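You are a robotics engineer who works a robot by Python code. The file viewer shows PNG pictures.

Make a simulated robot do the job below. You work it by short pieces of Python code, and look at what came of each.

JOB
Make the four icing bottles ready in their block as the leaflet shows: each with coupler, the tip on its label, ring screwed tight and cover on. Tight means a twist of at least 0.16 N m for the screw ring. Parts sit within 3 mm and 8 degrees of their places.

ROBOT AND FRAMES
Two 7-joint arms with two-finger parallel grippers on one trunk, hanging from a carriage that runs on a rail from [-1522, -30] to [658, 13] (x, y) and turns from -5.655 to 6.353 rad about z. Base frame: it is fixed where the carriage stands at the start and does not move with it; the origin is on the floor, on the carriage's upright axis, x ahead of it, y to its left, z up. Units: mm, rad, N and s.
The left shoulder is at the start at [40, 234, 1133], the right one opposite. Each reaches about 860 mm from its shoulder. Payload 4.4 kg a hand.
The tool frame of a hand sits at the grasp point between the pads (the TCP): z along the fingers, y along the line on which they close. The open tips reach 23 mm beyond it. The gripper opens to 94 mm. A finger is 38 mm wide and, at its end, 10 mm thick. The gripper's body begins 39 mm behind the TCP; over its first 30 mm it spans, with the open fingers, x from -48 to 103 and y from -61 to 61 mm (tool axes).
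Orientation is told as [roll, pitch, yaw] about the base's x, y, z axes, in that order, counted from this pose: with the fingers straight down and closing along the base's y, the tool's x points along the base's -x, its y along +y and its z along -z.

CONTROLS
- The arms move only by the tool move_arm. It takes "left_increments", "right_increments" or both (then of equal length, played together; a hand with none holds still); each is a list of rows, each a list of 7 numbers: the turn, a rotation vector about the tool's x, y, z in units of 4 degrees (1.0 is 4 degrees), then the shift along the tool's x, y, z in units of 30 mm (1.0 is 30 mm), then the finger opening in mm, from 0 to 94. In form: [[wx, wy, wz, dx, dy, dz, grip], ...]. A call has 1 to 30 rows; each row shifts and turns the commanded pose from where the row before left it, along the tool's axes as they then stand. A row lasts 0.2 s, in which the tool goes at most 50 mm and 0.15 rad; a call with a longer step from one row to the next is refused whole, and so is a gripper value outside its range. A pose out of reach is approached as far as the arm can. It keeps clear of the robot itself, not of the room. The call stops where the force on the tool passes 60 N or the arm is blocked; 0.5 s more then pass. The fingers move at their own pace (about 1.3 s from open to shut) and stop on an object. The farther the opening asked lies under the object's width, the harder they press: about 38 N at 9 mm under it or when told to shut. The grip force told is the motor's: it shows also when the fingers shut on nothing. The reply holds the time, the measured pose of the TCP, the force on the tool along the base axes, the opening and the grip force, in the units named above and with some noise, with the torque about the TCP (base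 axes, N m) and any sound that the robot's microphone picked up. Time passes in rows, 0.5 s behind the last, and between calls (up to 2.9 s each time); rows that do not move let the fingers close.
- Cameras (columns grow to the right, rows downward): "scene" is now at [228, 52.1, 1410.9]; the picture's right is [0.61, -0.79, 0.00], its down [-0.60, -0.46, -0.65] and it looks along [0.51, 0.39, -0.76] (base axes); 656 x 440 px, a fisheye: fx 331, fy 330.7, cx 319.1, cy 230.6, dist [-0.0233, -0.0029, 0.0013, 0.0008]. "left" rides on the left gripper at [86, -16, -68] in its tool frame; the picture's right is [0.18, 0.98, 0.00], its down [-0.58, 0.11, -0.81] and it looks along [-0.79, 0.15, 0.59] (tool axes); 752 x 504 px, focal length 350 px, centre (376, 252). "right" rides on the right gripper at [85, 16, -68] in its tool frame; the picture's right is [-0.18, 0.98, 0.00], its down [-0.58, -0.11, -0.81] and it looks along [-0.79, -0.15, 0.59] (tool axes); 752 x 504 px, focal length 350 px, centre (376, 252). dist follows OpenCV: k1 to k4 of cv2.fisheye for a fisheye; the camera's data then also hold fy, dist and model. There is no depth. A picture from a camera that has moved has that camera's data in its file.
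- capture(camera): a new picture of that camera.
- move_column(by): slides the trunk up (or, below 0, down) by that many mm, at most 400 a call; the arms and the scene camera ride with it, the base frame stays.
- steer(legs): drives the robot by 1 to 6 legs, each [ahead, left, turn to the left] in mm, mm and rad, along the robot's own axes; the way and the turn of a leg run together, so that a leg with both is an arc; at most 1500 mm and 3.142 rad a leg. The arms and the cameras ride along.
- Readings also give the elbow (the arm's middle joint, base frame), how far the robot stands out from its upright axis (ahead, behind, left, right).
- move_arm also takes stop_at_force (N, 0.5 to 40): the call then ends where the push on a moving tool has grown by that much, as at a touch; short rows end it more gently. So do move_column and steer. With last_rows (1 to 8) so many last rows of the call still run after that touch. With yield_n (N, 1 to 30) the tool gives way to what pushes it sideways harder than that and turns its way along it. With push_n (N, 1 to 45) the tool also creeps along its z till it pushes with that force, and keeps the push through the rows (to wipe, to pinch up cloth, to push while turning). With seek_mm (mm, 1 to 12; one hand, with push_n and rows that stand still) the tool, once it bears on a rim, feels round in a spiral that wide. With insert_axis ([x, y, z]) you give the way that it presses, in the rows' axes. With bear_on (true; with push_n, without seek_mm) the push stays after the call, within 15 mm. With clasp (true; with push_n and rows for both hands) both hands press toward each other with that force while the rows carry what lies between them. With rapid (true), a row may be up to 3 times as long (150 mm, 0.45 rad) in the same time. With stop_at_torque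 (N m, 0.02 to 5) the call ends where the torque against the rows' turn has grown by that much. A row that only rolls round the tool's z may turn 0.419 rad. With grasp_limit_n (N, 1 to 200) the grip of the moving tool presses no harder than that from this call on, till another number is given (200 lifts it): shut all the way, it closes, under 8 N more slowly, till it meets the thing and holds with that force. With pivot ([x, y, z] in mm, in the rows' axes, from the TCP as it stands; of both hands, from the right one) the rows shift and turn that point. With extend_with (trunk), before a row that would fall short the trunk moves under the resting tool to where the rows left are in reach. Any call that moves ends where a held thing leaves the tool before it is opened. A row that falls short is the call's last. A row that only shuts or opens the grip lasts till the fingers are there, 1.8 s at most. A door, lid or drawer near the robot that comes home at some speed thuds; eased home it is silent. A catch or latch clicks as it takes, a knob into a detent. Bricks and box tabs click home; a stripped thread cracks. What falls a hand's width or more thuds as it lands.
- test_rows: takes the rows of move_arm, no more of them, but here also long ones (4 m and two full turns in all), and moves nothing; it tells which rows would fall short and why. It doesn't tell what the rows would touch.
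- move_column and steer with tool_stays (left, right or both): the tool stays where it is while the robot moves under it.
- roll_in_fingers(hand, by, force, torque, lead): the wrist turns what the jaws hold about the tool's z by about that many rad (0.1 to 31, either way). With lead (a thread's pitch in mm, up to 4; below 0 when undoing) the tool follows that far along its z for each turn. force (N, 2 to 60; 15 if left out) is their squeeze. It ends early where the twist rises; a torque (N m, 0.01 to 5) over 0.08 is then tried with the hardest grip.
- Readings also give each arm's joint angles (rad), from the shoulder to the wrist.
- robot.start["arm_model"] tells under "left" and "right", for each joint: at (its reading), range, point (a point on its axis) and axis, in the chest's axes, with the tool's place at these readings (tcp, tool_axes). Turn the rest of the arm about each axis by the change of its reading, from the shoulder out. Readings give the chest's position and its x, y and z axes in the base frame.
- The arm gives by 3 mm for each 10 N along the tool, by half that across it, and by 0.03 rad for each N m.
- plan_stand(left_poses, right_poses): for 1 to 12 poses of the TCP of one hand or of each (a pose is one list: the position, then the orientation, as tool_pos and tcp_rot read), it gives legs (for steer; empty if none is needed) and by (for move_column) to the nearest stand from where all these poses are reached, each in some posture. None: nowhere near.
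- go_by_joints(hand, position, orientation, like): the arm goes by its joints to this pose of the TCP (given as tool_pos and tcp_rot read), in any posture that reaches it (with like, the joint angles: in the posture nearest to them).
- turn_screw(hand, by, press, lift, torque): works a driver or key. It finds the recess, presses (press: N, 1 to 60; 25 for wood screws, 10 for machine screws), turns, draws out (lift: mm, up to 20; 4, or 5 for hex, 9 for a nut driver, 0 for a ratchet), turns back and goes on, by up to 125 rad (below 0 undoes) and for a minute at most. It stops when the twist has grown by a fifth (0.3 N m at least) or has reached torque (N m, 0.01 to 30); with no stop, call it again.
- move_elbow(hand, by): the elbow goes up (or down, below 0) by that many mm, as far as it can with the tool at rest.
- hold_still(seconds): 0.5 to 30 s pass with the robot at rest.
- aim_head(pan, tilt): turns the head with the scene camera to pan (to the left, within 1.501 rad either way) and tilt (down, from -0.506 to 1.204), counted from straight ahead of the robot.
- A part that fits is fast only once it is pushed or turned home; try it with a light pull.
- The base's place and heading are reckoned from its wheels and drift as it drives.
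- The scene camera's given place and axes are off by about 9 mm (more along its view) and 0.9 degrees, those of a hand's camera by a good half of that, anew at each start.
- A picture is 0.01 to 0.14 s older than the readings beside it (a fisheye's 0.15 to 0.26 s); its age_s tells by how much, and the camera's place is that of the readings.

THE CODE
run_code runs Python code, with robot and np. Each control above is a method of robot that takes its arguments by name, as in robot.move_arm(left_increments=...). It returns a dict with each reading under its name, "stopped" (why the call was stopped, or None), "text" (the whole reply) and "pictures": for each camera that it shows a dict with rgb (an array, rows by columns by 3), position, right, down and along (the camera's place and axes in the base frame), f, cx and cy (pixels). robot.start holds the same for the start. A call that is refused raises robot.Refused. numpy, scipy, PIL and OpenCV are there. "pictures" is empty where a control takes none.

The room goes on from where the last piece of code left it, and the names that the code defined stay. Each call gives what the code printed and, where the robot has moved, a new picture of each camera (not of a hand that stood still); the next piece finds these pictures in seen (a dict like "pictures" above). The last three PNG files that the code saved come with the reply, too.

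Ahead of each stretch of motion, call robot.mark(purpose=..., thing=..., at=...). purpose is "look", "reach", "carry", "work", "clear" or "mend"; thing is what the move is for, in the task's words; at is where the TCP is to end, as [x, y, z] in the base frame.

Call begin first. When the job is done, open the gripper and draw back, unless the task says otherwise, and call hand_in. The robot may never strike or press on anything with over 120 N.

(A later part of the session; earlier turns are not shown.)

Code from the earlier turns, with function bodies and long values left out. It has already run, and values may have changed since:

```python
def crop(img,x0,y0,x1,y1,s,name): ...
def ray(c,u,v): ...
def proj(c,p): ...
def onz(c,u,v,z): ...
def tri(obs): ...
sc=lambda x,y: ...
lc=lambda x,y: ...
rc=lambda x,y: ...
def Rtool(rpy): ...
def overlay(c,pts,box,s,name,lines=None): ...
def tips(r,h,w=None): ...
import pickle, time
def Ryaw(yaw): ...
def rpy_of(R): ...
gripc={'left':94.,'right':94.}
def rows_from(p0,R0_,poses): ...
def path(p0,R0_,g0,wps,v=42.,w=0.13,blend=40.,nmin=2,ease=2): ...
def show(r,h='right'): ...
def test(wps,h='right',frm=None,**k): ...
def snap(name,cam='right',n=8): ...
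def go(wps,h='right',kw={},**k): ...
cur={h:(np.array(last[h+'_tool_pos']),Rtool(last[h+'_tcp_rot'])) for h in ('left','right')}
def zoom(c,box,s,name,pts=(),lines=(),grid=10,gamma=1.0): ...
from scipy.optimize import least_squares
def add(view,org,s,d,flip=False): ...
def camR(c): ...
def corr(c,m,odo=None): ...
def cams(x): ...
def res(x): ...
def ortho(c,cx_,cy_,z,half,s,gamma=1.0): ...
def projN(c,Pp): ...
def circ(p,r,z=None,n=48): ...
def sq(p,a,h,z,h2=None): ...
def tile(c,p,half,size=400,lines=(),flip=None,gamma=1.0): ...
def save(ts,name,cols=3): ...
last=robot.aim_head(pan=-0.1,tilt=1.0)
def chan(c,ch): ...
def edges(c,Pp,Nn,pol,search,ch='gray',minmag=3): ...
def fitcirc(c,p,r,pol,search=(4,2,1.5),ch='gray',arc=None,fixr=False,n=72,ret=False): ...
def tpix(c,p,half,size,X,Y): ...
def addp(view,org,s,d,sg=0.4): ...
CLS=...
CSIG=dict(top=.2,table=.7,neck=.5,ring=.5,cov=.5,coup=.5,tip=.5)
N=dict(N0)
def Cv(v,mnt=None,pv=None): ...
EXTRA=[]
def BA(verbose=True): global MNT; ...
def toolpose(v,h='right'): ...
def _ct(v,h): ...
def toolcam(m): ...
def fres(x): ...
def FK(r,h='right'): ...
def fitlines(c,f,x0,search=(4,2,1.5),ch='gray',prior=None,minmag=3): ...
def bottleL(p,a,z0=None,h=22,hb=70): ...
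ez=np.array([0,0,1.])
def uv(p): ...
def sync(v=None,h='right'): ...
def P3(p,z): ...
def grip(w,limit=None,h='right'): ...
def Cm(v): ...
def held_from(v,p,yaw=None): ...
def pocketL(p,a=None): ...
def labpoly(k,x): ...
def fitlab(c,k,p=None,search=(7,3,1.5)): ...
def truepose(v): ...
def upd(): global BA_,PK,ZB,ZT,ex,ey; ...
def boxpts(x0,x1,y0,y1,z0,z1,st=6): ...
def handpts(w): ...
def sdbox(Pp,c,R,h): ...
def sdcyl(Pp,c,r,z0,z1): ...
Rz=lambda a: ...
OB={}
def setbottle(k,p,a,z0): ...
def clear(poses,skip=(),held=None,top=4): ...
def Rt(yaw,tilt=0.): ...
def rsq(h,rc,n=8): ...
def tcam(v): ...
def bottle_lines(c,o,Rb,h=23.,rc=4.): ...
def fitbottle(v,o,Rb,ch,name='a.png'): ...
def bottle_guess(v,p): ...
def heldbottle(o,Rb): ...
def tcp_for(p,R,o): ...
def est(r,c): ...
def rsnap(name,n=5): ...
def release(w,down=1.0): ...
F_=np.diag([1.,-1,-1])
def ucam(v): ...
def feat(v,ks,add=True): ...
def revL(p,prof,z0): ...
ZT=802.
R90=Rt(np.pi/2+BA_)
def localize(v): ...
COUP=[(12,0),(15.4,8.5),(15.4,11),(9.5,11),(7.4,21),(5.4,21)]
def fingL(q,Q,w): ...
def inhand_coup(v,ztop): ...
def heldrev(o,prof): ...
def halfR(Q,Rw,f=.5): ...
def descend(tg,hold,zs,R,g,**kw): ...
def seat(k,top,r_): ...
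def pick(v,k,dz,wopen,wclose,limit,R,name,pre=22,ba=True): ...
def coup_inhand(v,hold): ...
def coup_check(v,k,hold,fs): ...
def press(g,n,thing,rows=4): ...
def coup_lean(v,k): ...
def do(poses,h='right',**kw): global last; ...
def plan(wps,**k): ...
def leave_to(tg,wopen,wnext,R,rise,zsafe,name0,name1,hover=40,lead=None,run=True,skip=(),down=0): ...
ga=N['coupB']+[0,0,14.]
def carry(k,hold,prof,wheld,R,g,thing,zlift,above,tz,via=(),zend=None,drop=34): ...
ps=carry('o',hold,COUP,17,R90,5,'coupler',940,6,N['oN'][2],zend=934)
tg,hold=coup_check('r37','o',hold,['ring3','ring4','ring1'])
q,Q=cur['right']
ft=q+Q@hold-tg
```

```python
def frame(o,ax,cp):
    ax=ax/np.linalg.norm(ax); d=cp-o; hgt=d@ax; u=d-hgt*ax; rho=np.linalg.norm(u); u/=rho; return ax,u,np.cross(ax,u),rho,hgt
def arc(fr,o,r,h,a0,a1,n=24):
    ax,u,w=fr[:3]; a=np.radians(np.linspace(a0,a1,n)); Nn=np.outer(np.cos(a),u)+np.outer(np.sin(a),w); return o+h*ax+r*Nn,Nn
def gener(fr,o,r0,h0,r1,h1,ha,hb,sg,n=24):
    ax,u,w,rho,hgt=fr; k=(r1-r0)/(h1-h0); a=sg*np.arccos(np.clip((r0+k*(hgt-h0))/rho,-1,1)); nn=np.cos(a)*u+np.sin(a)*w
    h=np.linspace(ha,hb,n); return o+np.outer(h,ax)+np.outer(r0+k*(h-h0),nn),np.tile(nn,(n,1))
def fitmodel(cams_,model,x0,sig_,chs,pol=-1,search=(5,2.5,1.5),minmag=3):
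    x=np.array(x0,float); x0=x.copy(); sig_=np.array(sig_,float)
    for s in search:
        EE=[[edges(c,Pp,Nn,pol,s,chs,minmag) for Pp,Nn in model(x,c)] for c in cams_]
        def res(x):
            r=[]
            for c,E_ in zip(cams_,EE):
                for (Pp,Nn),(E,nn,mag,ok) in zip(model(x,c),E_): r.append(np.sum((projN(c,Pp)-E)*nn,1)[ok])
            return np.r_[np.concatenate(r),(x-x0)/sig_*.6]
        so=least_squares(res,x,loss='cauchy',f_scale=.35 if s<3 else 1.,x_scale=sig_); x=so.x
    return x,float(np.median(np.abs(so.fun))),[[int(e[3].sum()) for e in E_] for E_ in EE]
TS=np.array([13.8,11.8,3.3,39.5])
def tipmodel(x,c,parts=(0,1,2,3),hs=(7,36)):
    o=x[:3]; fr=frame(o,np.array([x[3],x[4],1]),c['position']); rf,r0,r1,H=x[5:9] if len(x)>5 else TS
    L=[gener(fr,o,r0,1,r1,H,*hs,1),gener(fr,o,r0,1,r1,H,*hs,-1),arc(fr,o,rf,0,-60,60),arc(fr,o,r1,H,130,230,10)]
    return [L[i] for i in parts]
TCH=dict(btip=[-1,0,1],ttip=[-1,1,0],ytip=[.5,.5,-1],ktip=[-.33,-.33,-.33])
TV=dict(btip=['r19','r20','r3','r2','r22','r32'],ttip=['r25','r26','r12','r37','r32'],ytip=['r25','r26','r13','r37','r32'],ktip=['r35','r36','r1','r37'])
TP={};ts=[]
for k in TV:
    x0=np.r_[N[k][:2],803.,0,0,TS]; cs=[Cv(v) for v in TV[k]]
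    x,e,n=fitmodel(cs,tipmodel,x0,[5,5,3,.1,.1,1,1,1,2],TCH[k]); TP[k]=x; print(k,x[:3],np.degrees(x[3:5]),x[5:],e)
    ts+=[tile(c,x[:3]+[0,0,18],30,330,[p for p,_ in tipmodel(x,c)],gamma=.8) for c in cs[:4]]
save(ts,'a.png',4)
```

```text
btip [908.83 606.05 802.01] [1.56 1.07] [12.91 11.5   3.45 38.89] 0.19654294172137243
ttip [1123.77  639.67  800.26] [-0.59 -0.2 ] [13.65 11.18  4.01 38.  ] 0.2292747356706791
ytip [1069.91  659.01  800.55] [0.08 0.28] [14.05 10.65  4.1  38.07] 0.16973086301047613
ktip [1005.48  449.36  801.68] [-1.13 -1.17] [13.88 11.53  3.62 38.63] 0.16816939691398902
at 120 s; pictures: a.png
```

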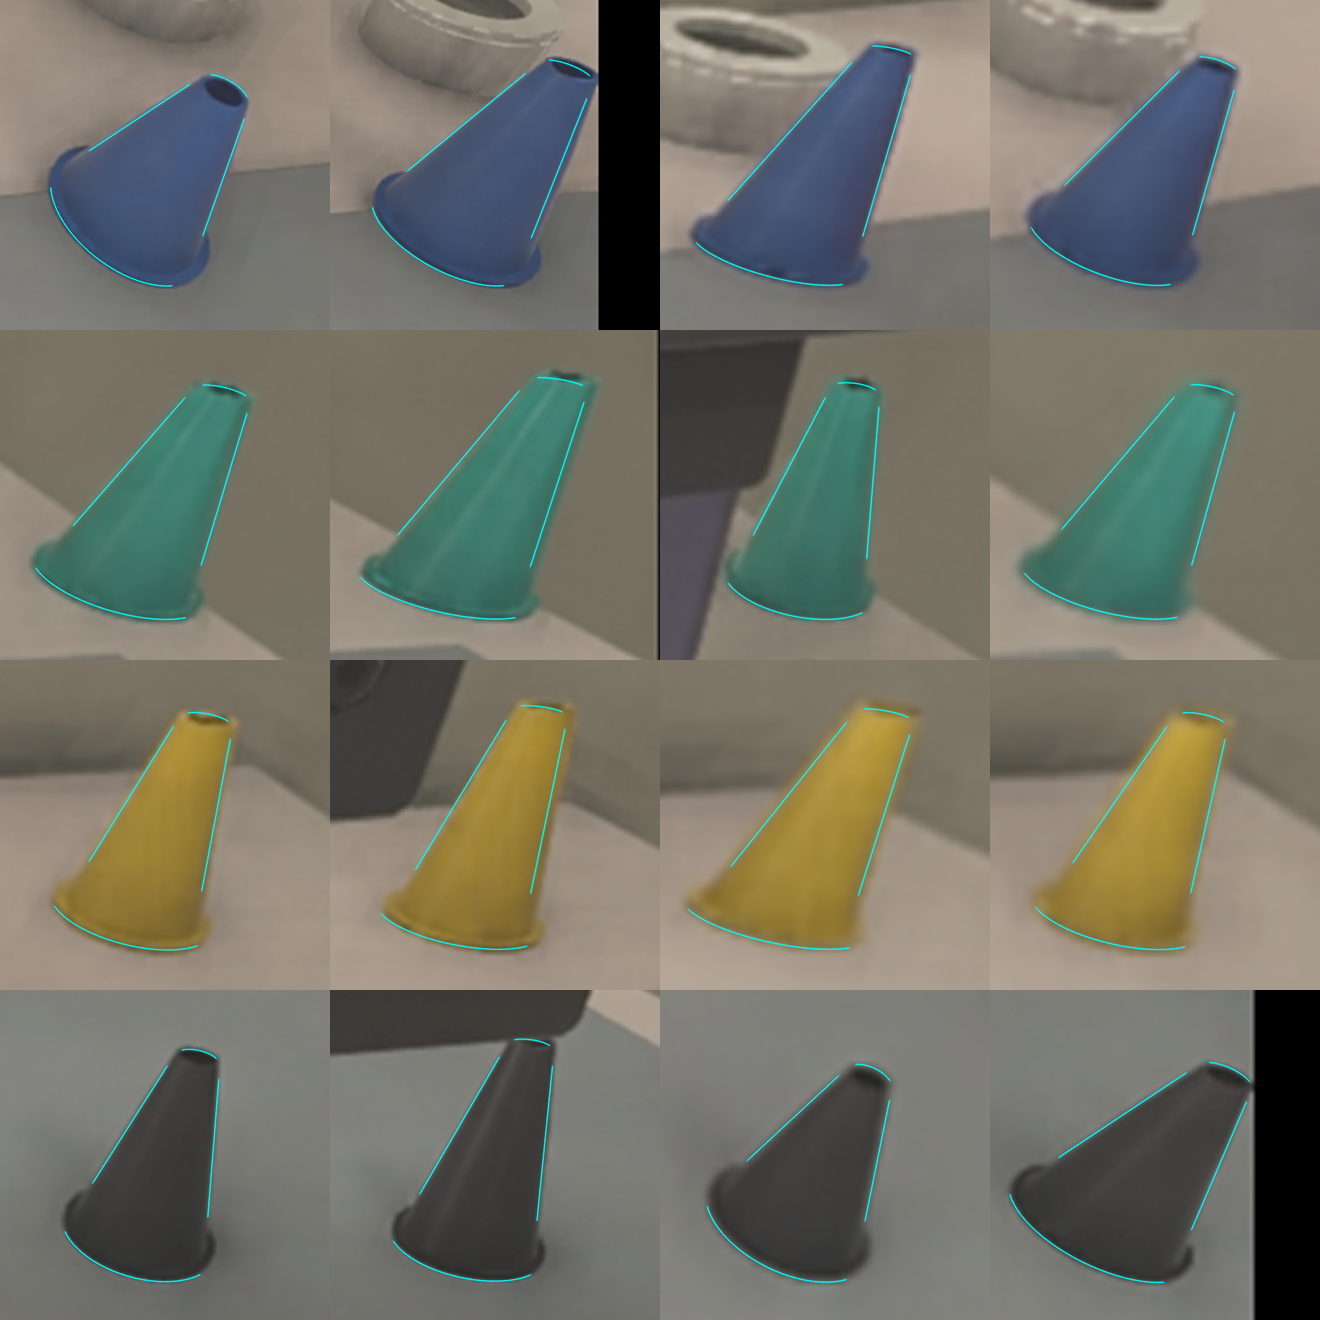

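```python
TS=np.array([13.8,11.4,3.6,38.5]); TIP=[(13.8,0),(11.4,1.2),(9.5,10),(7.5,20),(5.5,30),(3.6,38.5)]
TZ=dict(btip=802.6,ktip=802.6,ttip=801.4,ytip=801.4); TB={}
for k in TV:
    cs=[Cv(v) for v in TV[k]]; x,e,n=fitmodel(cs,tipmodel,np.r_[TP[k][:2],TZ[k],0,0],[5,5,.01,.005,.005],TCH[k]); TB[k]=x[:3]; print(k,x[:3],e)
    OB[k]=('c',x[:3].copy(),14,ZT,806); OB[k+'2']=('c',x[:3].copy(),10.5,ZT,820); OB[k+'3']=('c',x[:3].copy(),8,ZT,841)
seat('o',919,9.5)
gt=TB['ktip']+[0,0,27]
r=leave_to(gt,32,34,R90,34,966,'coupler','black tip',hover=42,lead=[(np.array([840,415,958.]),R90,34)])
rsnap('r39')
def tip_hover(v,k,fs=()):
    if fs: feat(v,fs); cur['right']=localize(v)
    c=Cv(v); x,e,n=fitmodel([c],tipmodel,np.r_[TB[k],0,0],[5,5,.01,.03,.03],TCH[k],search=(7,3,1.5)); print(k,x[:3],np.degrees(x[3:]),e,n,'hand',cur['right'][0])
    save([tile(c,x[:3]+[0,0,18],30,500,[p for p,_ in tipmodel(x,c)],gamma=.7)],'a.png',1); return x[:3]
b=tip_hover('r39','ktip')
```

```text
btip [909.71 606.66 802.6 ] 0.21869094331024883
ttip [1121.96  637.97  801.4 ] 0.23056674247341474
ytip [1069.29  657.55  801.4 ] 0.2847456916899094
ktip [1005.21  449.12  801.77] 0.1796804703310016
11 every row is in reach
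clear: [('fing', 'oneck', 4.8, 0), ('fing', 'otop', 5.8, 0), ('fing', 'ktip3', 11.4, 10), ('fing', 'obody', 23.8, 0), ('fing', 'ktip2', 28.6, 10)]
wrist-shoulder 347..411
t 121.4 stop  pos [743.1, 389.8, 933.5] rot [0.001, -0.004, 1.685] F [0.2, 1.1, -0.2] T [0.0, 0.02, 0.02] w 32.0 0.1
t 124.0 stop  pos [1005.6, 451.5, 872.1] rot [0.004, 0.0, 1.695] F [-0.1, 0.0, 0.0] T [0.02, 0.01, 0.0] w 34.2 0.0
r39 [1004.64  450.7   872.32] [   2.8     0.43 1696.23] miss [-0.57  1.57  1.55] [-0.77  2.73  8.61]
ktip [1005.45  449.6   801.77] [-1.1   0.08] 0.2176591147784725 [[22, 23, 24, 10]] hand [1004.64  450.7   872.32]
at 124 s; pictures: scene, right, a.png
```

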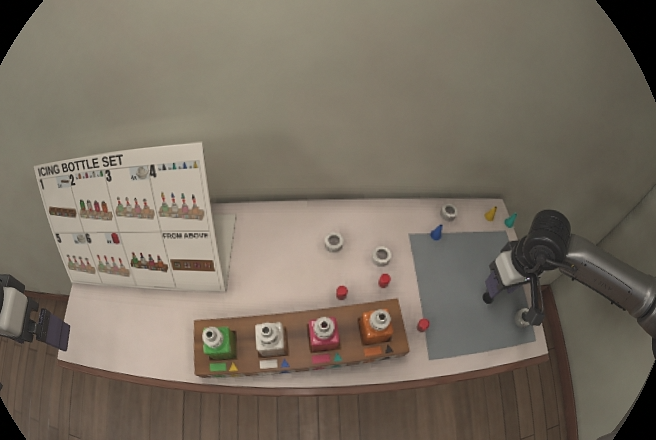

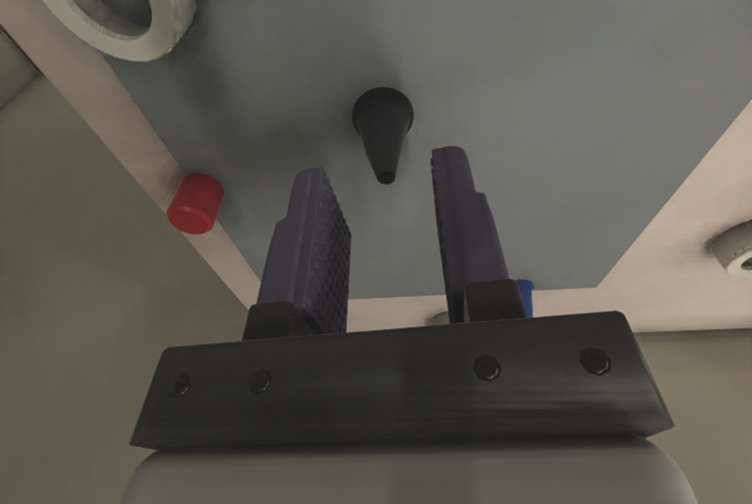

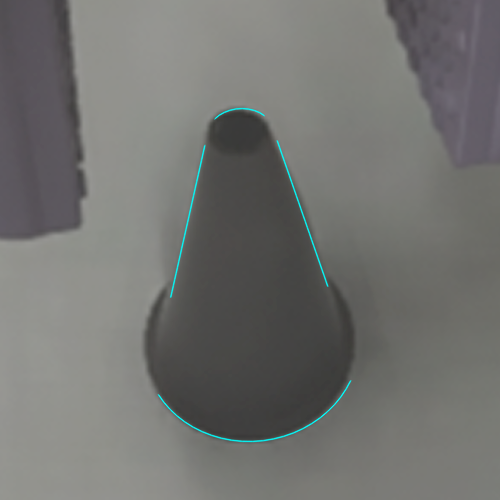

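```python
def pick_at(g,R,wopen,wclose,limit,name,skip,pre=30,f=.6):
    Rr=halfR(cur['right'][1],R,f)
    ps=path(*cur['right'],gripc['right'],[(g-Rr[:,2]*pre,Rr,wopen),(g,Rr,wopen)],v=18,blend=5); clear(ps,skip=tuple(skip),top=3)
    do(ps); grip(wclose,limit=limit)
    for k in skip: OB.pop(k,None)
    return rsnap(name,4)
def tip_inhand(v,k,hold,Rg=None,parts=(0,1,2,3)):
    u=ucam(v); ax=np.array([0,0,1.]) if Rg is None else F_@Rg; x0=np.r_[F_@hold,ax[0]/ax[2],ax[1]/ax[2]]
    def md(x,c):
        o=x[:3]; fr=frame(o,np.array([x[3],x[4],1]),c['position']); rf,r0,r1,H=TS
        L=[gener(fr,o,r0,1,r1,H,22,36,1),gener(fr,o,r0,1,r1,H,22,36,-1),arc(fr,o,rf,0,-38,45),arc(fr,o,r1,H,120,240,14)]; return [L[i] for i in parts]
    x,e,n=fitmodel([u],md,x0,[3,2,.3,.05,.03],TCH[k],search=(5,2.5,1.5)); print('in hand',F_@x[:3],np.degrees(x[3:]),e,n)
    return x,tile(u,x[:3]+[0,0,16],30,500,[p for p,_ in md(x,u)],gamma=.7)
b[2]=802.3
pick_at(b+[0,0,27.3],R90,34,8,15,'r40',('ktip','ktip2','ktip3'))
q,Q=cur['right']; hold=Q.T@(b-q); hold[1]=-.3; print(hold)
x,im=tip_inhand('r40','ktip',hold); save([im],'a.png',1)
```

```text
clear: [('fing', 'table', 4.2, 4), ('fing', 'ring3', 39.9, 4), ('house', 'ring3', 50.4, 4)]
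t 125.3 stop  pos [1005.6, 449.4, 827.8] rot [0.006, 0.0, 1.685] F [-0.1, -0.3, -0.4] T [-0.01, -0.01, 0.0] w 34.2 0.2
t 126.7 stop  pos [1006.6, 449.8, 828.3] rot [-0.004, 0.0, 1.687] F [-0.2, 0.0, 0.0] T [0.02, 0.01, 0.01] w 21.1 13.3
r40 [1006.19  449.23  828.96] [  -4.45    0.51 1684.59] miss [ 0.74 -0.36 -0.64] [ 0.31 -5.57 -6.47]
[-0.46 -0.3  26.66]
in hand [ 1.33 -0.37 25.04] [ 1.74 -0.96] 0.14975343450734313 [[22, 24, 24, 14]]
at 127 s; pictures: scene, right, a.png
```

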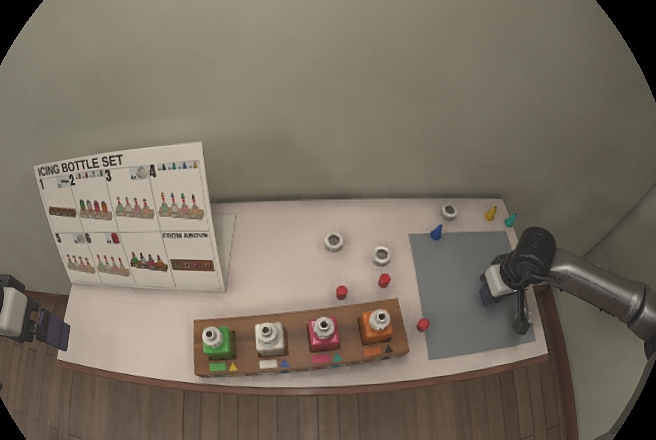

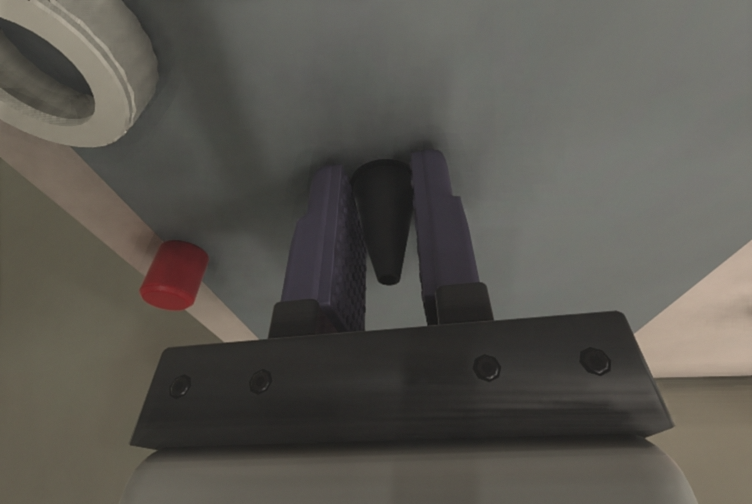

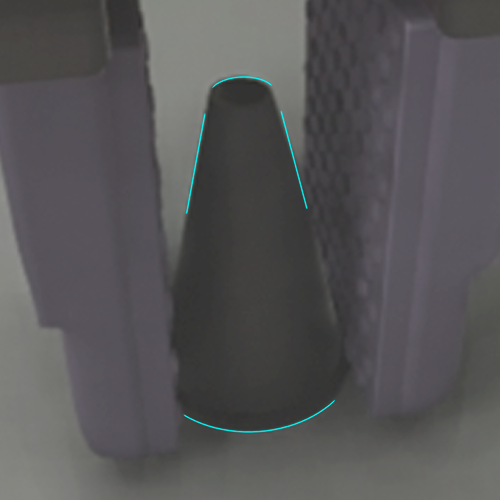

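```python
def fitmodel(cams_,model,x0,sig_,chs,pol=-1,search=(5,2.5,1.5),minmag=3):
    x=np.array(x0,float); x0=x.copy(); sig_=np.array(sig_,float)
    for s in search:
        EE=[[edges(c,Pp,Nn,pol[i] if isinstance(pol,(list,tuple)) else pol,s,chs,minmag) for i,(Pp,Nn) in enumerate(model(x,c))] for c in cams_]; fs=.35 if s<3 else 1.
        def raw(x): return np.concatenate([np.sum((projN(c,Pp)-E)*nn,1)[ok] for c,E_ in zip(cams_,EE) for (Pp,Nn),(E,nn,mag,ok) in zip(model(x,c),E_)])
        def res(x):
            r=raw(x); return np.r_[np.sign(r)*fs*np.sqrt(np.log1p((r/fs)**2)),(x-x0)/sig_*.6]
        x=least_squares(res,x,x_scale=sig_).x
    return x,round(float(np.median(np.abs(raw(x)))),2),[[int(e[3].sum()) for e in E_] for E_ in EE]
x,im=tip_inhand('r40','ktip',hold); hold=F_@x[:3]
for k in 'gwpo': N[k+'C']=N[k+'N']+[0,0,13.]
CLS['C']=[k+'C' for k in 'gwpo']; CSIG['C']=.15
feat('r27',['gC']);feat('r32',['wC']);feat('r37',['pC']);feat('r28',['gC']);feat('r34',['wC']);feat('r38',['pC'])
ZC=918.8
ps=carry('o',hold,TIP,21,R90,8,'black tip',935,9,ZC,zend=935.5,drop=25)
do(ps); rsnap('r41',6)
def tip_check(v,k,tk,hold,fs,ax=None):
    feat(v,fs); cur['right']=q,Q=localize(v); c=Cv(v); tg=N[k+'C']
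    md=lambda x,c:[arc(frame(x,ez,c['position']),x,15.4,-10,-50,50),arc(frame(x,ez,c['position']),x,9.5,-10,-50,50)]
    f=fitcirc(c,tg-[0,0,10],15.4,0,search=(3,2,1.5),arc=(-55,55),fixr=True); print('flange',f[0]-tg,f[2:])
    x,im=tip_inhand(v,tk,hold,ax); h=F_@x[:3]; print('foot',q+Q@h-tg)
    save([tile(c,tg,28,500,[circ(tg,7.4),circ(tg,9.5,tg[2]-10),circ(tg,15.4,tg[2]-10)],gamma=.7),im],'a.png',2); return tg,h
tg,hold=tip_check('r41','o','ktip',hold,['pC','ring4'])
```

```text
in hand [ 0.73 -0.34 26.45] [-1.33 -0.4 ] 0.13 [[19, 24, 24, 14]]
r27 gC [-1.35  1.42  0.  ] (5.38, 0.12, 72) ok
r32 wC [-1.05  1.25  0.  ] (5.36, 0.11, 72) ok
r37 pC [-1.08  1.42  0.  ] (5.37, 0.11, 72) ok
r28 gC [-1.26  2.15  0.  ] (5.4, 0.13, 72) ok
r34 wC [0.27 0.44 0.  ] (5.34, 0.13, 72) ok
r38 pC [-0.63  1.4   0.  ] (5.37, 0.13, 72) ok
13 every row is in reach
clear: [('held', 'otop', 9.8, 12), ('fing', 'otop', 12.3, 12), ('held', 'oneck', 22.1, 12), ('fing', 'oneck', 25.6, 12), ('held', 'obody', 41.1, 12)]
wrist-shoulder 345..420
t 129.7 stop  pos [742.9, 390.3, 954.6] rot [0.001, 0.004, 1.686] F [0.4, -0.8, -0.2] T [0.01, 0.0, 0.0] w 21.1 13.3
r41 [742.55 389.98 954.45] [   1.55    4.38 1684.63] miss [ 0.87 -0.07  0.2 ] [-4.53  1.04 -2.99]
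r41 pC [-0.9   2.24  0.  ] (5.38, 0.12, 72) ok
r41 ring4 [2.05 1.2  0.  ] (11.7, 0.07, 72) ok
flange [  0.57  -1.13 -10.  ] (0.0880743190812306, 72)
in hand [ 0.65 -0.47 26.33] [-0.8  -0.65] 0.18 [[19, 24, 22, 14]]
foot [ 0.5  -0.8   7.99]
at 130 s; pictures: scene, right, a.png
```

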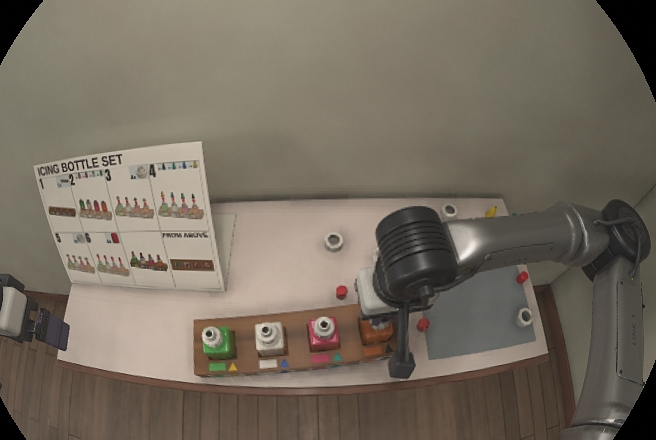

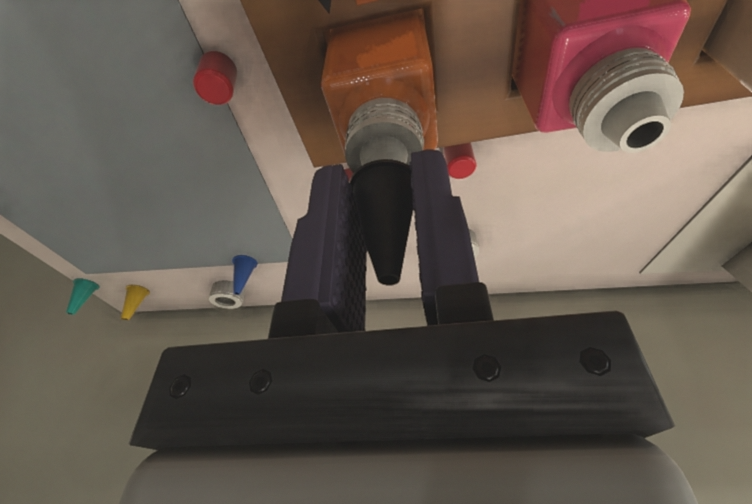

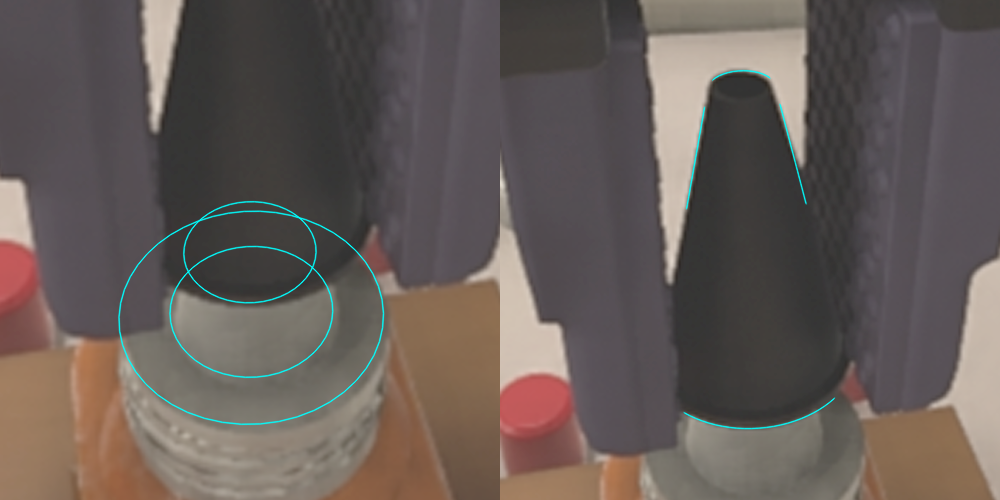

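```python
for k in 'gwp': EXTRA.append(lambda m,X,k=k:(X(k+'C')[:2]-X(k+'N')[:2])/.5)
t0=time.time(); BA(False); upd(); print(time.time()-t0,{k:N[k] for k in CLS['C']+CLS['N']})
ZC=float(N['pC'][2]); N['oC']=P3(N['oN'],ZC)
tg,hold=tip_check('r41','o','ktip',hold,[])  if 0 else (N['oC'],hold)
cur['right']=q,Q=truepose('r41'); c=Cv('r41')
for v,k in(('r41','p'),('r27','g'),('r32','w'),('r41','o')):
    f=fitcirc(Cv(v),N[k+'C']-[0,0,10.8],15.4,0,search=(3,2,1.5),arc=(-55,55),fixr=True); print(v,k,'flange',f[0]-N[k+'C'],f[2:])
print('foot',q+Q@hold-tg)
```

```text
22.94175910949707 {'gC': array([474.81, 358.99, 920.24]), 'wC': array([564.86, 369.41, 920.22]), 'pC': array([653.24, 378.57, 920.23]), 'oC': array([742.1 , 389.37, 918.86]), 'gN': array([474.82, 358.85, 905.8 ]), 'wN': array([564.68, 369.36, 905.8 ]), 'pN': array([653.14, 378.38, 905.74]), 'oN': array([742.15, 389.39, 905.83])}
r41 p flange [  0.16  -0.11 -10.8 ] (0.07395091207417469, 72)
r27 g flange [  0.21  -0.16 -10.8 ] (0.08134416090789078, 72)
r32 w flange [  0.17  -0.13 -10.8 ] (0.09236774336388821, 72)
r41 o flange [  0.4   -0.66 -10.8 ] (0.09108407697418429, 72)
foot [ 0.38 -0.41  7.34]
at 130 s; pictures: none, as the robot has not moved
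```

```python
tg=tg+[.2,-.4,0]
r=descend(tg,hold,ZC+np.array([4,1,-1,-3,-5,-7,-8.5,-10,-11,-12,-13]),Q,8,stop_at_force=3)
rsnap('r42',4); q,Q=cur['right']; ft=q+Q@hold-tg; print('foot',ft)
save([tile(Cv('r42'),tg+[0,0,0],30,600,gamma=.7)],'a.png',1)
```

```text
t 132.5 stop stopped in row 11 (right hand): the force on the tool changed by as much as pos [741.4, 391.4, 935.8] rot [0.001, 0.004, 1.686] F [-0.1, -0.6, 0.0] T [0.01, 0.0, -0.01] w 21.1 13.6
NOTE ["stopped in row 11 (right hand): the force on the tool changed by as much as was asked; the commanded pose now lies on the row's line, as far along as the tool got"]
r42 [740.9  390.11 935.91] [   2.16    3.57 1687.03] miss [-0.5  -1.29  0.11] [0.29 1.2  1.02]
foot [ -0.96   0.43 -10.66]
at 132 s; pictures: scene, right, a.png
```

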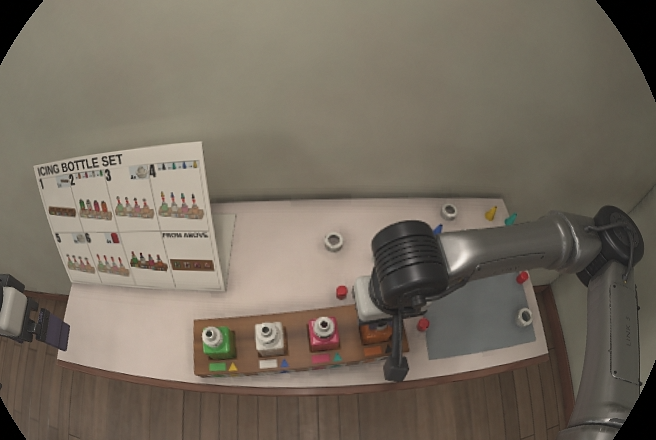

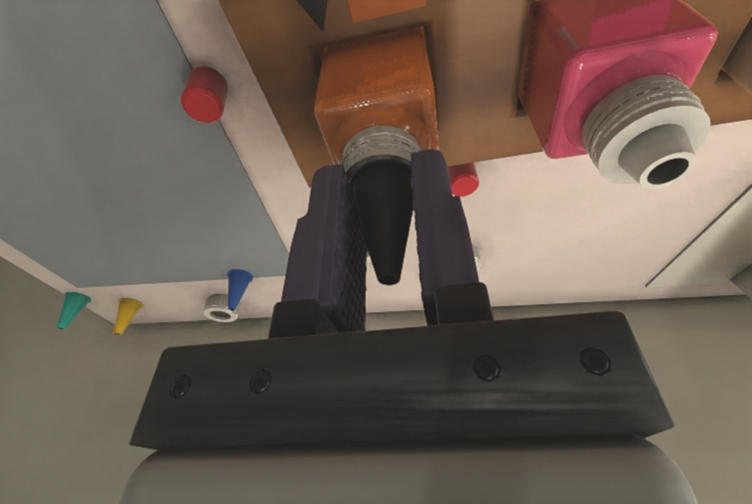

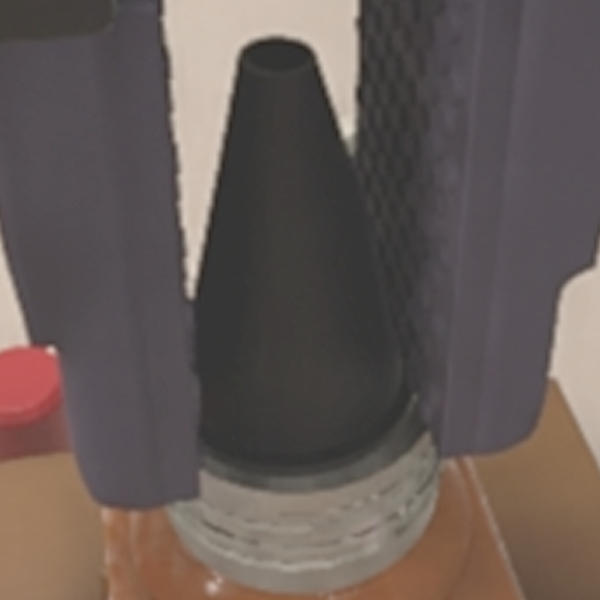

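```python
def tipped(k):
    p=N[k+'C'].copy(); OB[k+'top']=('c',p,11.4,900,920); OB[k+'top2']=('c',p,9.3,900,934); OB[k+'top3']=('c',p,6.5,900,948.5)
tipped('o')
press(8,8,'black tip',3)
gt=TB['ttip']+[0,0,27.5]
r=leave_to(gt,34,34,R90,50,992,'black tip','teal tip',hover=43,lead=[(np.array([800,428,988.]),R90,34)])
rsnap('r43'); b=tip_hover('r43','ttip')
```

```text
t 133.3 stop  pos [741.4, 391.6, 935.6] rot [0.002, 0.0, 1.688] F [1.1, -1.1, 7.6] T [0.01, -0.05, -0.01] w 21.1 12.9
sank 0.30756750548130185 []
16 right hand would fall short: row 15 (row 15: joint 7 at its end (1 is at the shoulder); short by 15.0 mm and 0.0 rad; another posture of the arm reaches the last pose; with extend_with the robot looks for a place from which the rows are in reach)
clear: [('fing', 'otop', 4.4, 0), ('fing', 'otop2', 6.5, 0), ('fing', 'oneck', 8.2, 0), ('fing', 'otop3', 8.6, 2), ('fing', 'ttip3', 12.1, 15)]
wrist-shoulder 353..624
t 134.5 stop  pos [741.4, 391.7, 935.7] rot [0.003, 0.005, 1.686] F [-1.5, 0.4, 0.3] T [-0.02, 0.03, 0.01] w 33.9 0.1
t 137.9 stop  pos [1120.3, 635.6, 905.2] rot [-0.003, 0.002, 1.687] F [-0.7, -0.4, -0.8] T [-0.01, -0.02, 0.0] w 33.9 0.0
NOTE ['right hand out of reach, approached as far as the arm can: row 15 (row 15: joint 7 at its end (1 is at the shoulder); short by 21.0 mm and 0.0 rad)']
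Traceback (most recent call last):
  File "code82", line 7, in <module>
    r=leave_to(gt,34,34,R90,50,992,'black tip','teal tip',hover=43,lead=[(np.array([800,428,988.]),R90,34)])
  File "code73", line 8, in leave_to
    robot.mark(purpose='reach',thing=name1,at=[float(x) for x in tg]); return do(ps)
                                                                              ~~^^^^
  File "code69", line 12, in do
    if short: raise RuntimeError('fell short')
              ^^^^^^^^^^^^^^^^^^^^^^^^^^^^^^^^
RuntimeError: fell short
at 138 s; pictures: scene, right
```

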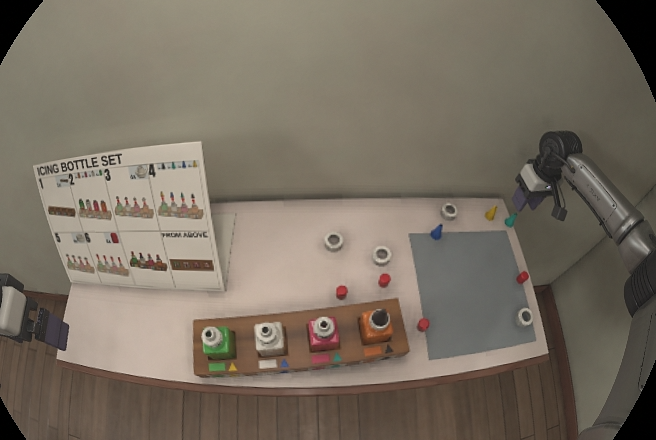

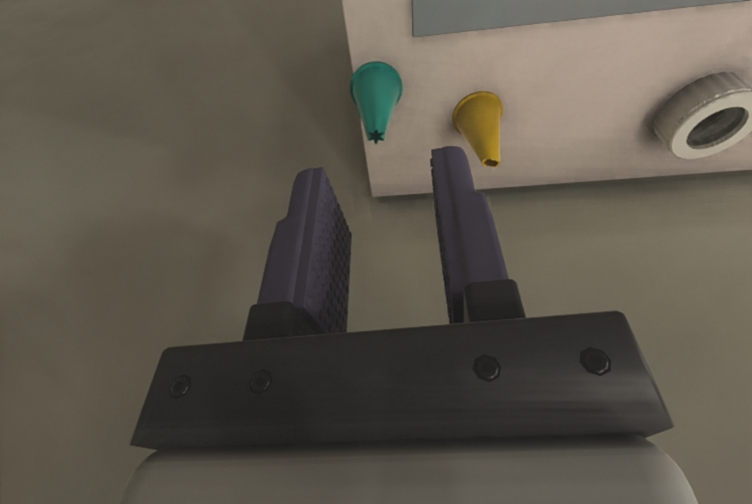

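```python
def plan(wps,skip=(),held=None,top=4,**k):
    p,R=cur['right']; ps=path(p,R,gripc['right'],wps,**k); r=robot.test_rows(right_increments=rows_from(p,R,ps)); print(len(ps),r['text']); clear(ps,skip,held,top)
    sh=np.array([885.7,68.6,1132.]); d=[np.linalg.norm(p-R[:,2]*162-sh) for p,R,g in ps]; print('wrist-shoulder %.0f..%.0f'%(min(d),max(d)))
    if 'every row is in reach' not in r['text'] or min(d)<295: raise RuntimeError('plan not in reach')
    return ps
print(last['right_joint angles'])
rsnap('r43'); by=tip_hover('r43','ytip',['ring4']); b=tip_hover('r43','ttip'); TB['ytip']=by; TB['ttip']=b
print(onz(Cv('r43'),345,20,ZT),onz(Cv('r43'),373,195,ZT))
Rt_=Rt(np.radians(72)); gt=b+[0,0,27.5]
ps=plan([(gt+[0,0,38],Rt_,34),(gt,Rt_,34)],v=18,blend=8,top=8)
```

```text
[1.508, 0.998, -1.658, 1.175, -1.548, 1.429, -3.014]
r43 [1119.71  634.56  904.98] [  -2.06    1.32 1685.18] miss [-0.59 -1.04 -0.22] [ 0.57  1.01 -1.82]
r43 ring4 [0.37 0.44 0.  ] (12.22, 0.09, 72) ok
ytip [1069.92  658.14  801.4 ] [-0.7   0.41] 0.16 [[24, 24, 24, 7]] hand [1119.38  634.19  904.98]
ttip [1123.63  638.82  801.4 ] [-0.01  0.1 ] 0.2 [[23, 22, 24, 8]] hand [1119.38  634.19  904.98]
[1134.42  605.66  802.2 ] [1131.9   712.11  802.2 ]
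8 every row is in reach
clear: [('fing', 'ttip', 1.7, 7), ('fing', 'table', 3.5, 7), ('fing', 'ttip2', 5.2, 6), ('fing', 'ttip3', 7.7, 5), ('fing', 'ytip2', 14.1, 7), ('fing', 'ytip', 16.5, 7), ('fing', 'ytip3', 16.5, 5), ('box', 'wall', 17.8, 5)]
wrist-shoulder 616..634
at 138 s; pictures: scene, a.png
```

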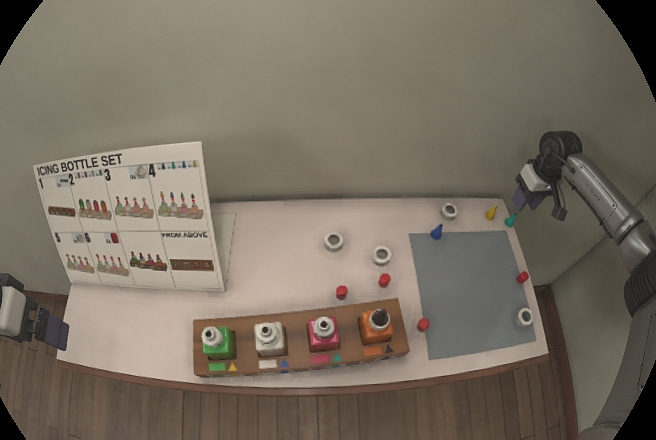

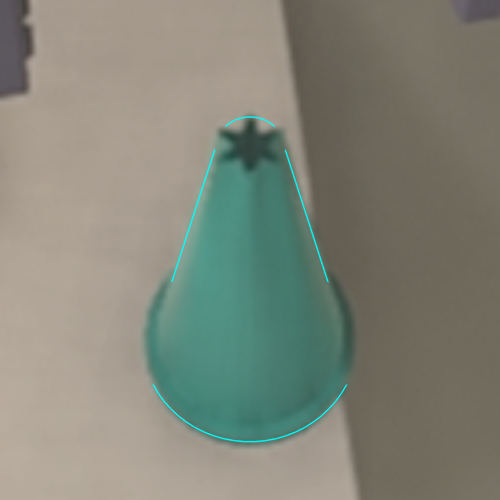

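```python
robot.mark(purpose='reach',thing='teal tip',at=[float(x) for x in gt])
ps=plan([(gt+[0,0,48],Rt(np.radians(76)),34),(gt+[0,0,30],Rt_,34)],v=20,blend=8)
r=do(ps); print(r['right_joint angles']); rsnap('r44'); b=tip_hover('r44','ttip')
```

```text
6 every row is in reach
clear: [('fing', 'ttip3', 7.7, 5), ('fing', 'ttip2', 16.7, 5), ('box', 'wall', 17.8, 5), ('fing', 'ytip3', 19.3, 5)]
wrist-shoulder 616..628
t 139.5 stop  pos [1125.0, 640.5, 858.9] rot [-0.001, -0.001, 1.256] F [1.1, 0.3, 1.3] T [0.01, 0.03, 0.02] w 33.9 0.1
[1.424, 0.967, -1.658, 1.108, -1.555, 1.347, -2.618]
r44 [1124.02  639.52  858.55] [   0.33    0.1  1256.57] miss [ 0.39  0.7  -0.35] [ 0.01  0.35 -0.06]
ttip [1124.17  639.41  801.4 ] [0.43 0.44] 0.21 [[24, 24, 24, 6]] hand [1124.02  639.52  858.55]
at 140 s; pictures: scene, right, a.png
```

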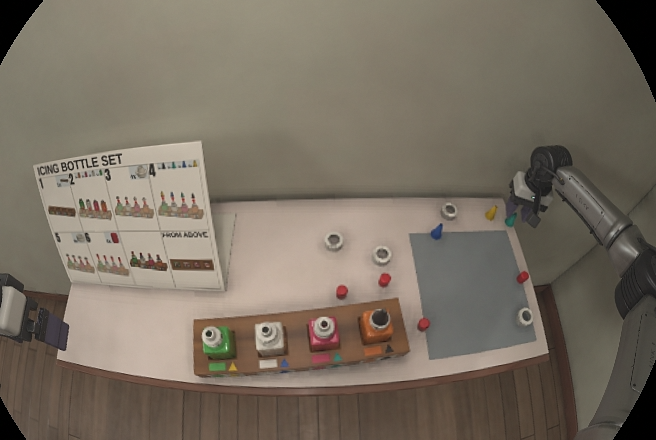

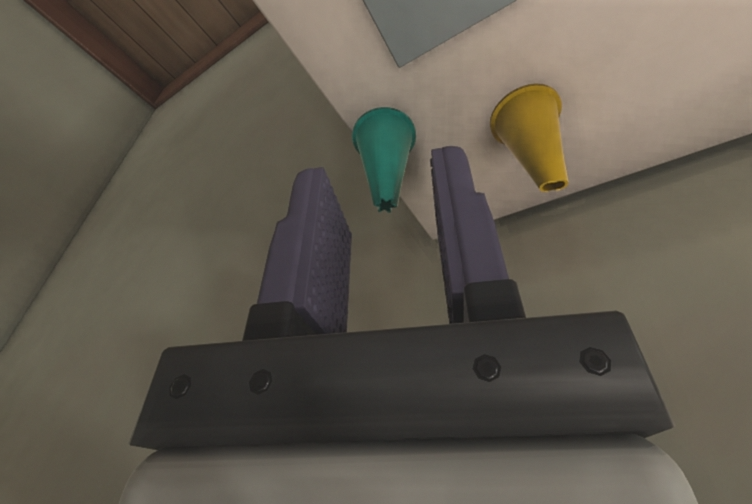

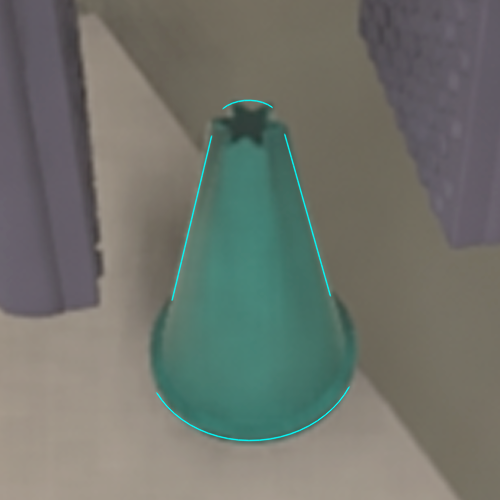

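```python
pick_at(b+[0,0,27.6],Rt_,34,8,15,'r45',('ttip','ttip2','ttip3'),pre=15)
q,Q=cur['right']; hold=Q.T@(b-q); hold[1]=-.3; print(hold)
x,im=tip_inhand('r45','ttip',hold,parts=(0,1,2)); save([im],'b.png',1); hold=F_@x[:3]
assert 19<last['right_grip_width']<23 and abs(x[3])<.06
ps=carry('p',hold,TIP,21,R90,8,'teal tip',900,8,ZC,via=[(715,462,975)],zend=936,drop=22)
do(ps); rsnap('r46',6)
def tip_check(v,k,tk,hold,fs,ax=None,parts=(0,1,2)):
    feat(v,fs); cur['right']=q,Q=localize(v); c=Cv(v); tg=N[k+'C']
    f=fitcirc(c,tg-[0,0,10.8],15.4,0,search=(3,2,1.5),arc=(-55,55),fixr=True); print('flange',f[0]-tg,f[2:])
    x,im=tip_inhand(v,tk,hold,ax,parts); h=F_@x[:3]; t2=P3((f[0]+tg)/2,ZC); print('foot',q+Q@h-t2)
    save([tile(c,tg,28,500,[circ(tg,7.4),circ(tg,9.5,tg[2]-10.8),circ(tg,15.4,tg[2]-10.8)],gamma=.7),im],'a.png',2); return t2,h
tg,hold=tip_check('r46','p','ttip',hold,['wC','olab','ktri','ring4'])
```

```text
clear: [('fing', 'table', 3.6, 3), ('fing', 'ytip2', 14.4, 3), ('fing', 'ytip', 16.8, 3)]
t 140.7 stop  pos [1124.2, 642.0, 830.1] rot [-0.003, -0.001, 1.258] F [0.0, 0.5, -0.7] T [0.01, -0.03, 0.02] w 33.9 0.1
t 142.2 stop  pos [1124.1, 642.3, 830.0] rot [-0.003, -0.001, 1.258] F [-1.0, 0.2, 0.1] T [0.0, 0.0, -0.02] w 20.7 14.4
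r45 [1123.66  640.12  830.2 ] [  -0.44    0.54 1254.53] miss [-0.51  0.71  1.2 ] [-0.65 -0.39 -2.08]
[ 0.51 -0.3  28.8 ]
in hand [ 1.08  0.44 28.54] [-1.45  2.27] 0.28 [[23, 14, 23]]
19 every row is in reach
clear: [('held', 'ptop', 10.2, 18), ('fing', 'ptop', 14.8, 18), ('box', 'wall', 16.5, 0), ('fing', 'ytip2', 20.7, 0), ('fing', 'ytip3', 21.7, 1)]
wrist-shoulder 388..632
t 146.5 stop  pos [654.0, 378.3, 955.6] rot [-0.002, -0.004, 1.691] F [0.5, 0.1, 0.2] T [0.03, 0.0, 0.01] w 20.5 14.8
r46 [653.47 378.17 955.11] [  -0.55   -3.03 1688.91] miss [ 0.02 -1.34 -1.66] [ 3.07 -0.19  1.28]
r46 wC [0.04 0.13 0.  ] (5.27, 0.1, 72) ok
r46 olab [-0.14 -0.04 -0.02] (-0.017, 0.08, [19, 20, 20, 20]) ok
r46 ktri [-0.35 -0.15  0.21] (-0.002, 0.09, [20, 20, 20]) ok
r46 ring4 [-0.   -0.61  0.  ] (11.62, 0.09, 72) ok
flange [ -0.15  -0.02 -10.8 ] (0.09655435705918394, 72)
in hand [ 1.99 -0.45 28.16] [-3.39 -0.08] 0.22 [[23, 24, 24]]
foot [ 1.02 -2.33  6.84]
at 146 s; pictures: scene, right, b.png, a.png
```

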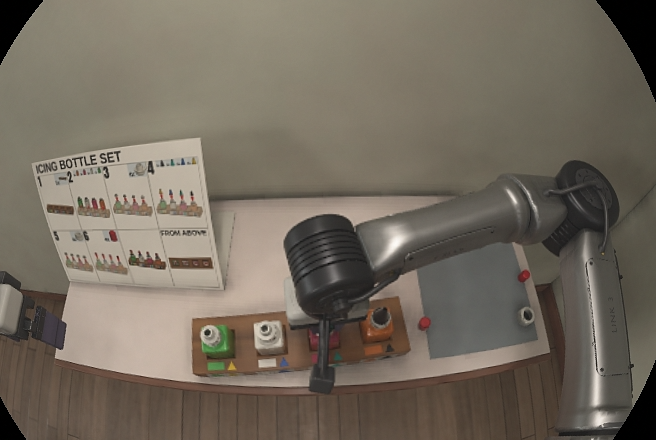

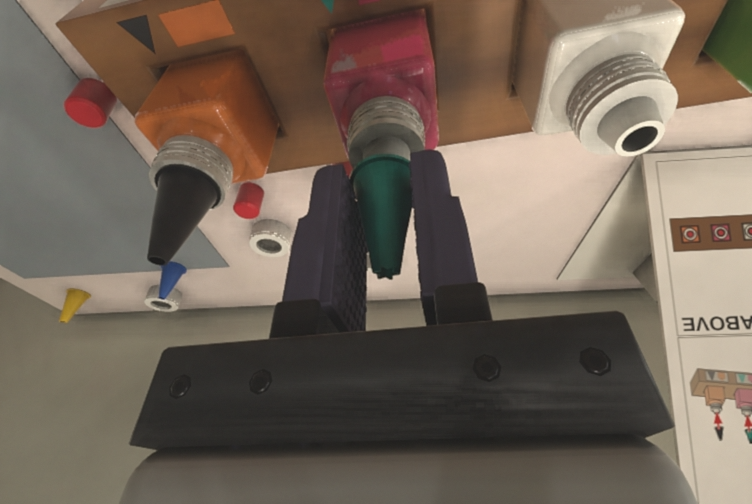

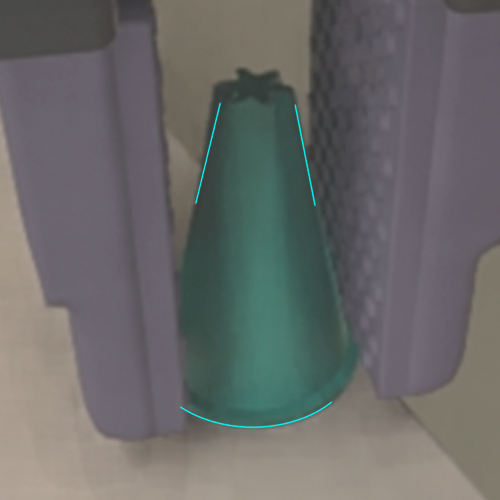

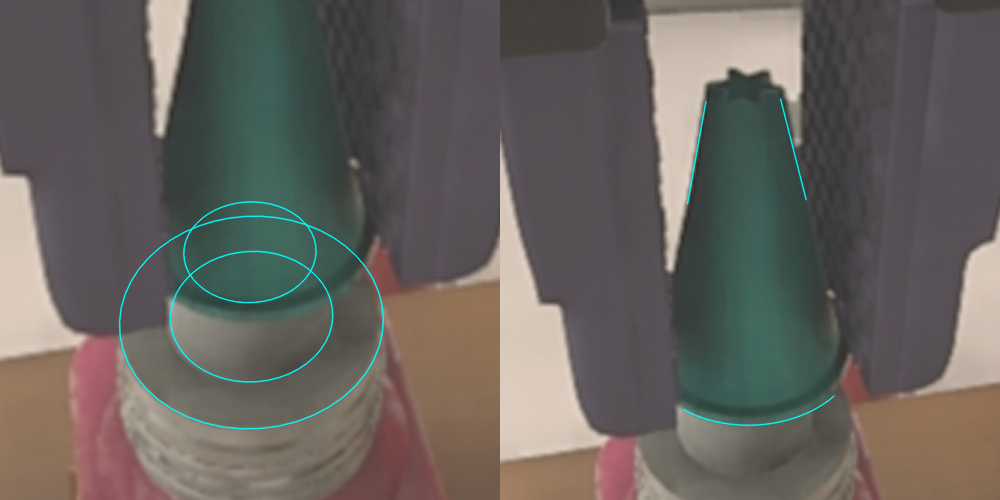

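```python
hold=np.array([.8,-.4,28.7]); q,Q=cur['right']; print(q+Q@hold-tg)
r=descend(tg,hold,ZC+np.array([4,1,-1,-3,-5,-7,-8.5,-10,-11,-12,-13,-13.5]),Q,8,stop_at_force=3)
rsnap('r47',4); q,Q=cur['right']; ft=q+Q@hold-tg; print('foot',ft)
save([tile(Cv('r47'),tg+[0,0,0],30,600,gamma=.7)],'a.png',1)
if ft[2]<-9: press(8,8,'teal tip',3)
tipped('p')
for k in('ytip','ytip2','ytip3'): OB[k]=('c',TB['ytip'].copy(),*OB[k][2:])
Ry=Rt(np.radians(78),14); gt=TB['ytip']+[0,0,30.5]
leave_to(gt,34,34,Ry,50,992,'teal tip','yellow tip',hover=42,lead=[(np.array([720,445,990.]),R90,34)],run=False);
```

```text
[ 0.83 -1.15  6.3 ]
t 149.4 stop stopped in row 12 (right hand): the force on the tool changed by as much as pos [652.7, 379.6, 938.7] rot [0.0, -0.004, 1.691] F [0.2, 0.5, 0.8] T [0.02, 0.0, 0.01] w 20.5 14.6
NOTE ["stopped in row 12 (right hand): the force on the tool changed by as much as was asked; the commanded pose now lies on the row's line, as far along as the tool got"]
r47 [652.08 379.56 938.24] [  -1.84   -2.47 1690.25] miss [-0.62 -0.04 -0.46] [-1.3  -2.01 -0.75]
foot [ -0.55   0.33 -10.69]
t 150.2 stop  pos [652.7, 379.7, 938.6] rot [-0.002, -0.004, 1.691] F [0.1, -1.1, 9.8] T [-0.06, -0.11, 0.01] w 20.5 14.3
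sank -0.3551809770547152 []
17 every row is in reach
clear: [('fing', 'ptop', 4.6, 0), ('fing', 'ptop2', 6.7, 0), ('fing', 'ptop3', 9.5, 0), ('fing', 'pneck', 10.4, 0), ('fing', 'ytip3', 13.5, 16)]
wrist-shoulder 389..578
at 150 s; pictures: scene, right, a.png
```

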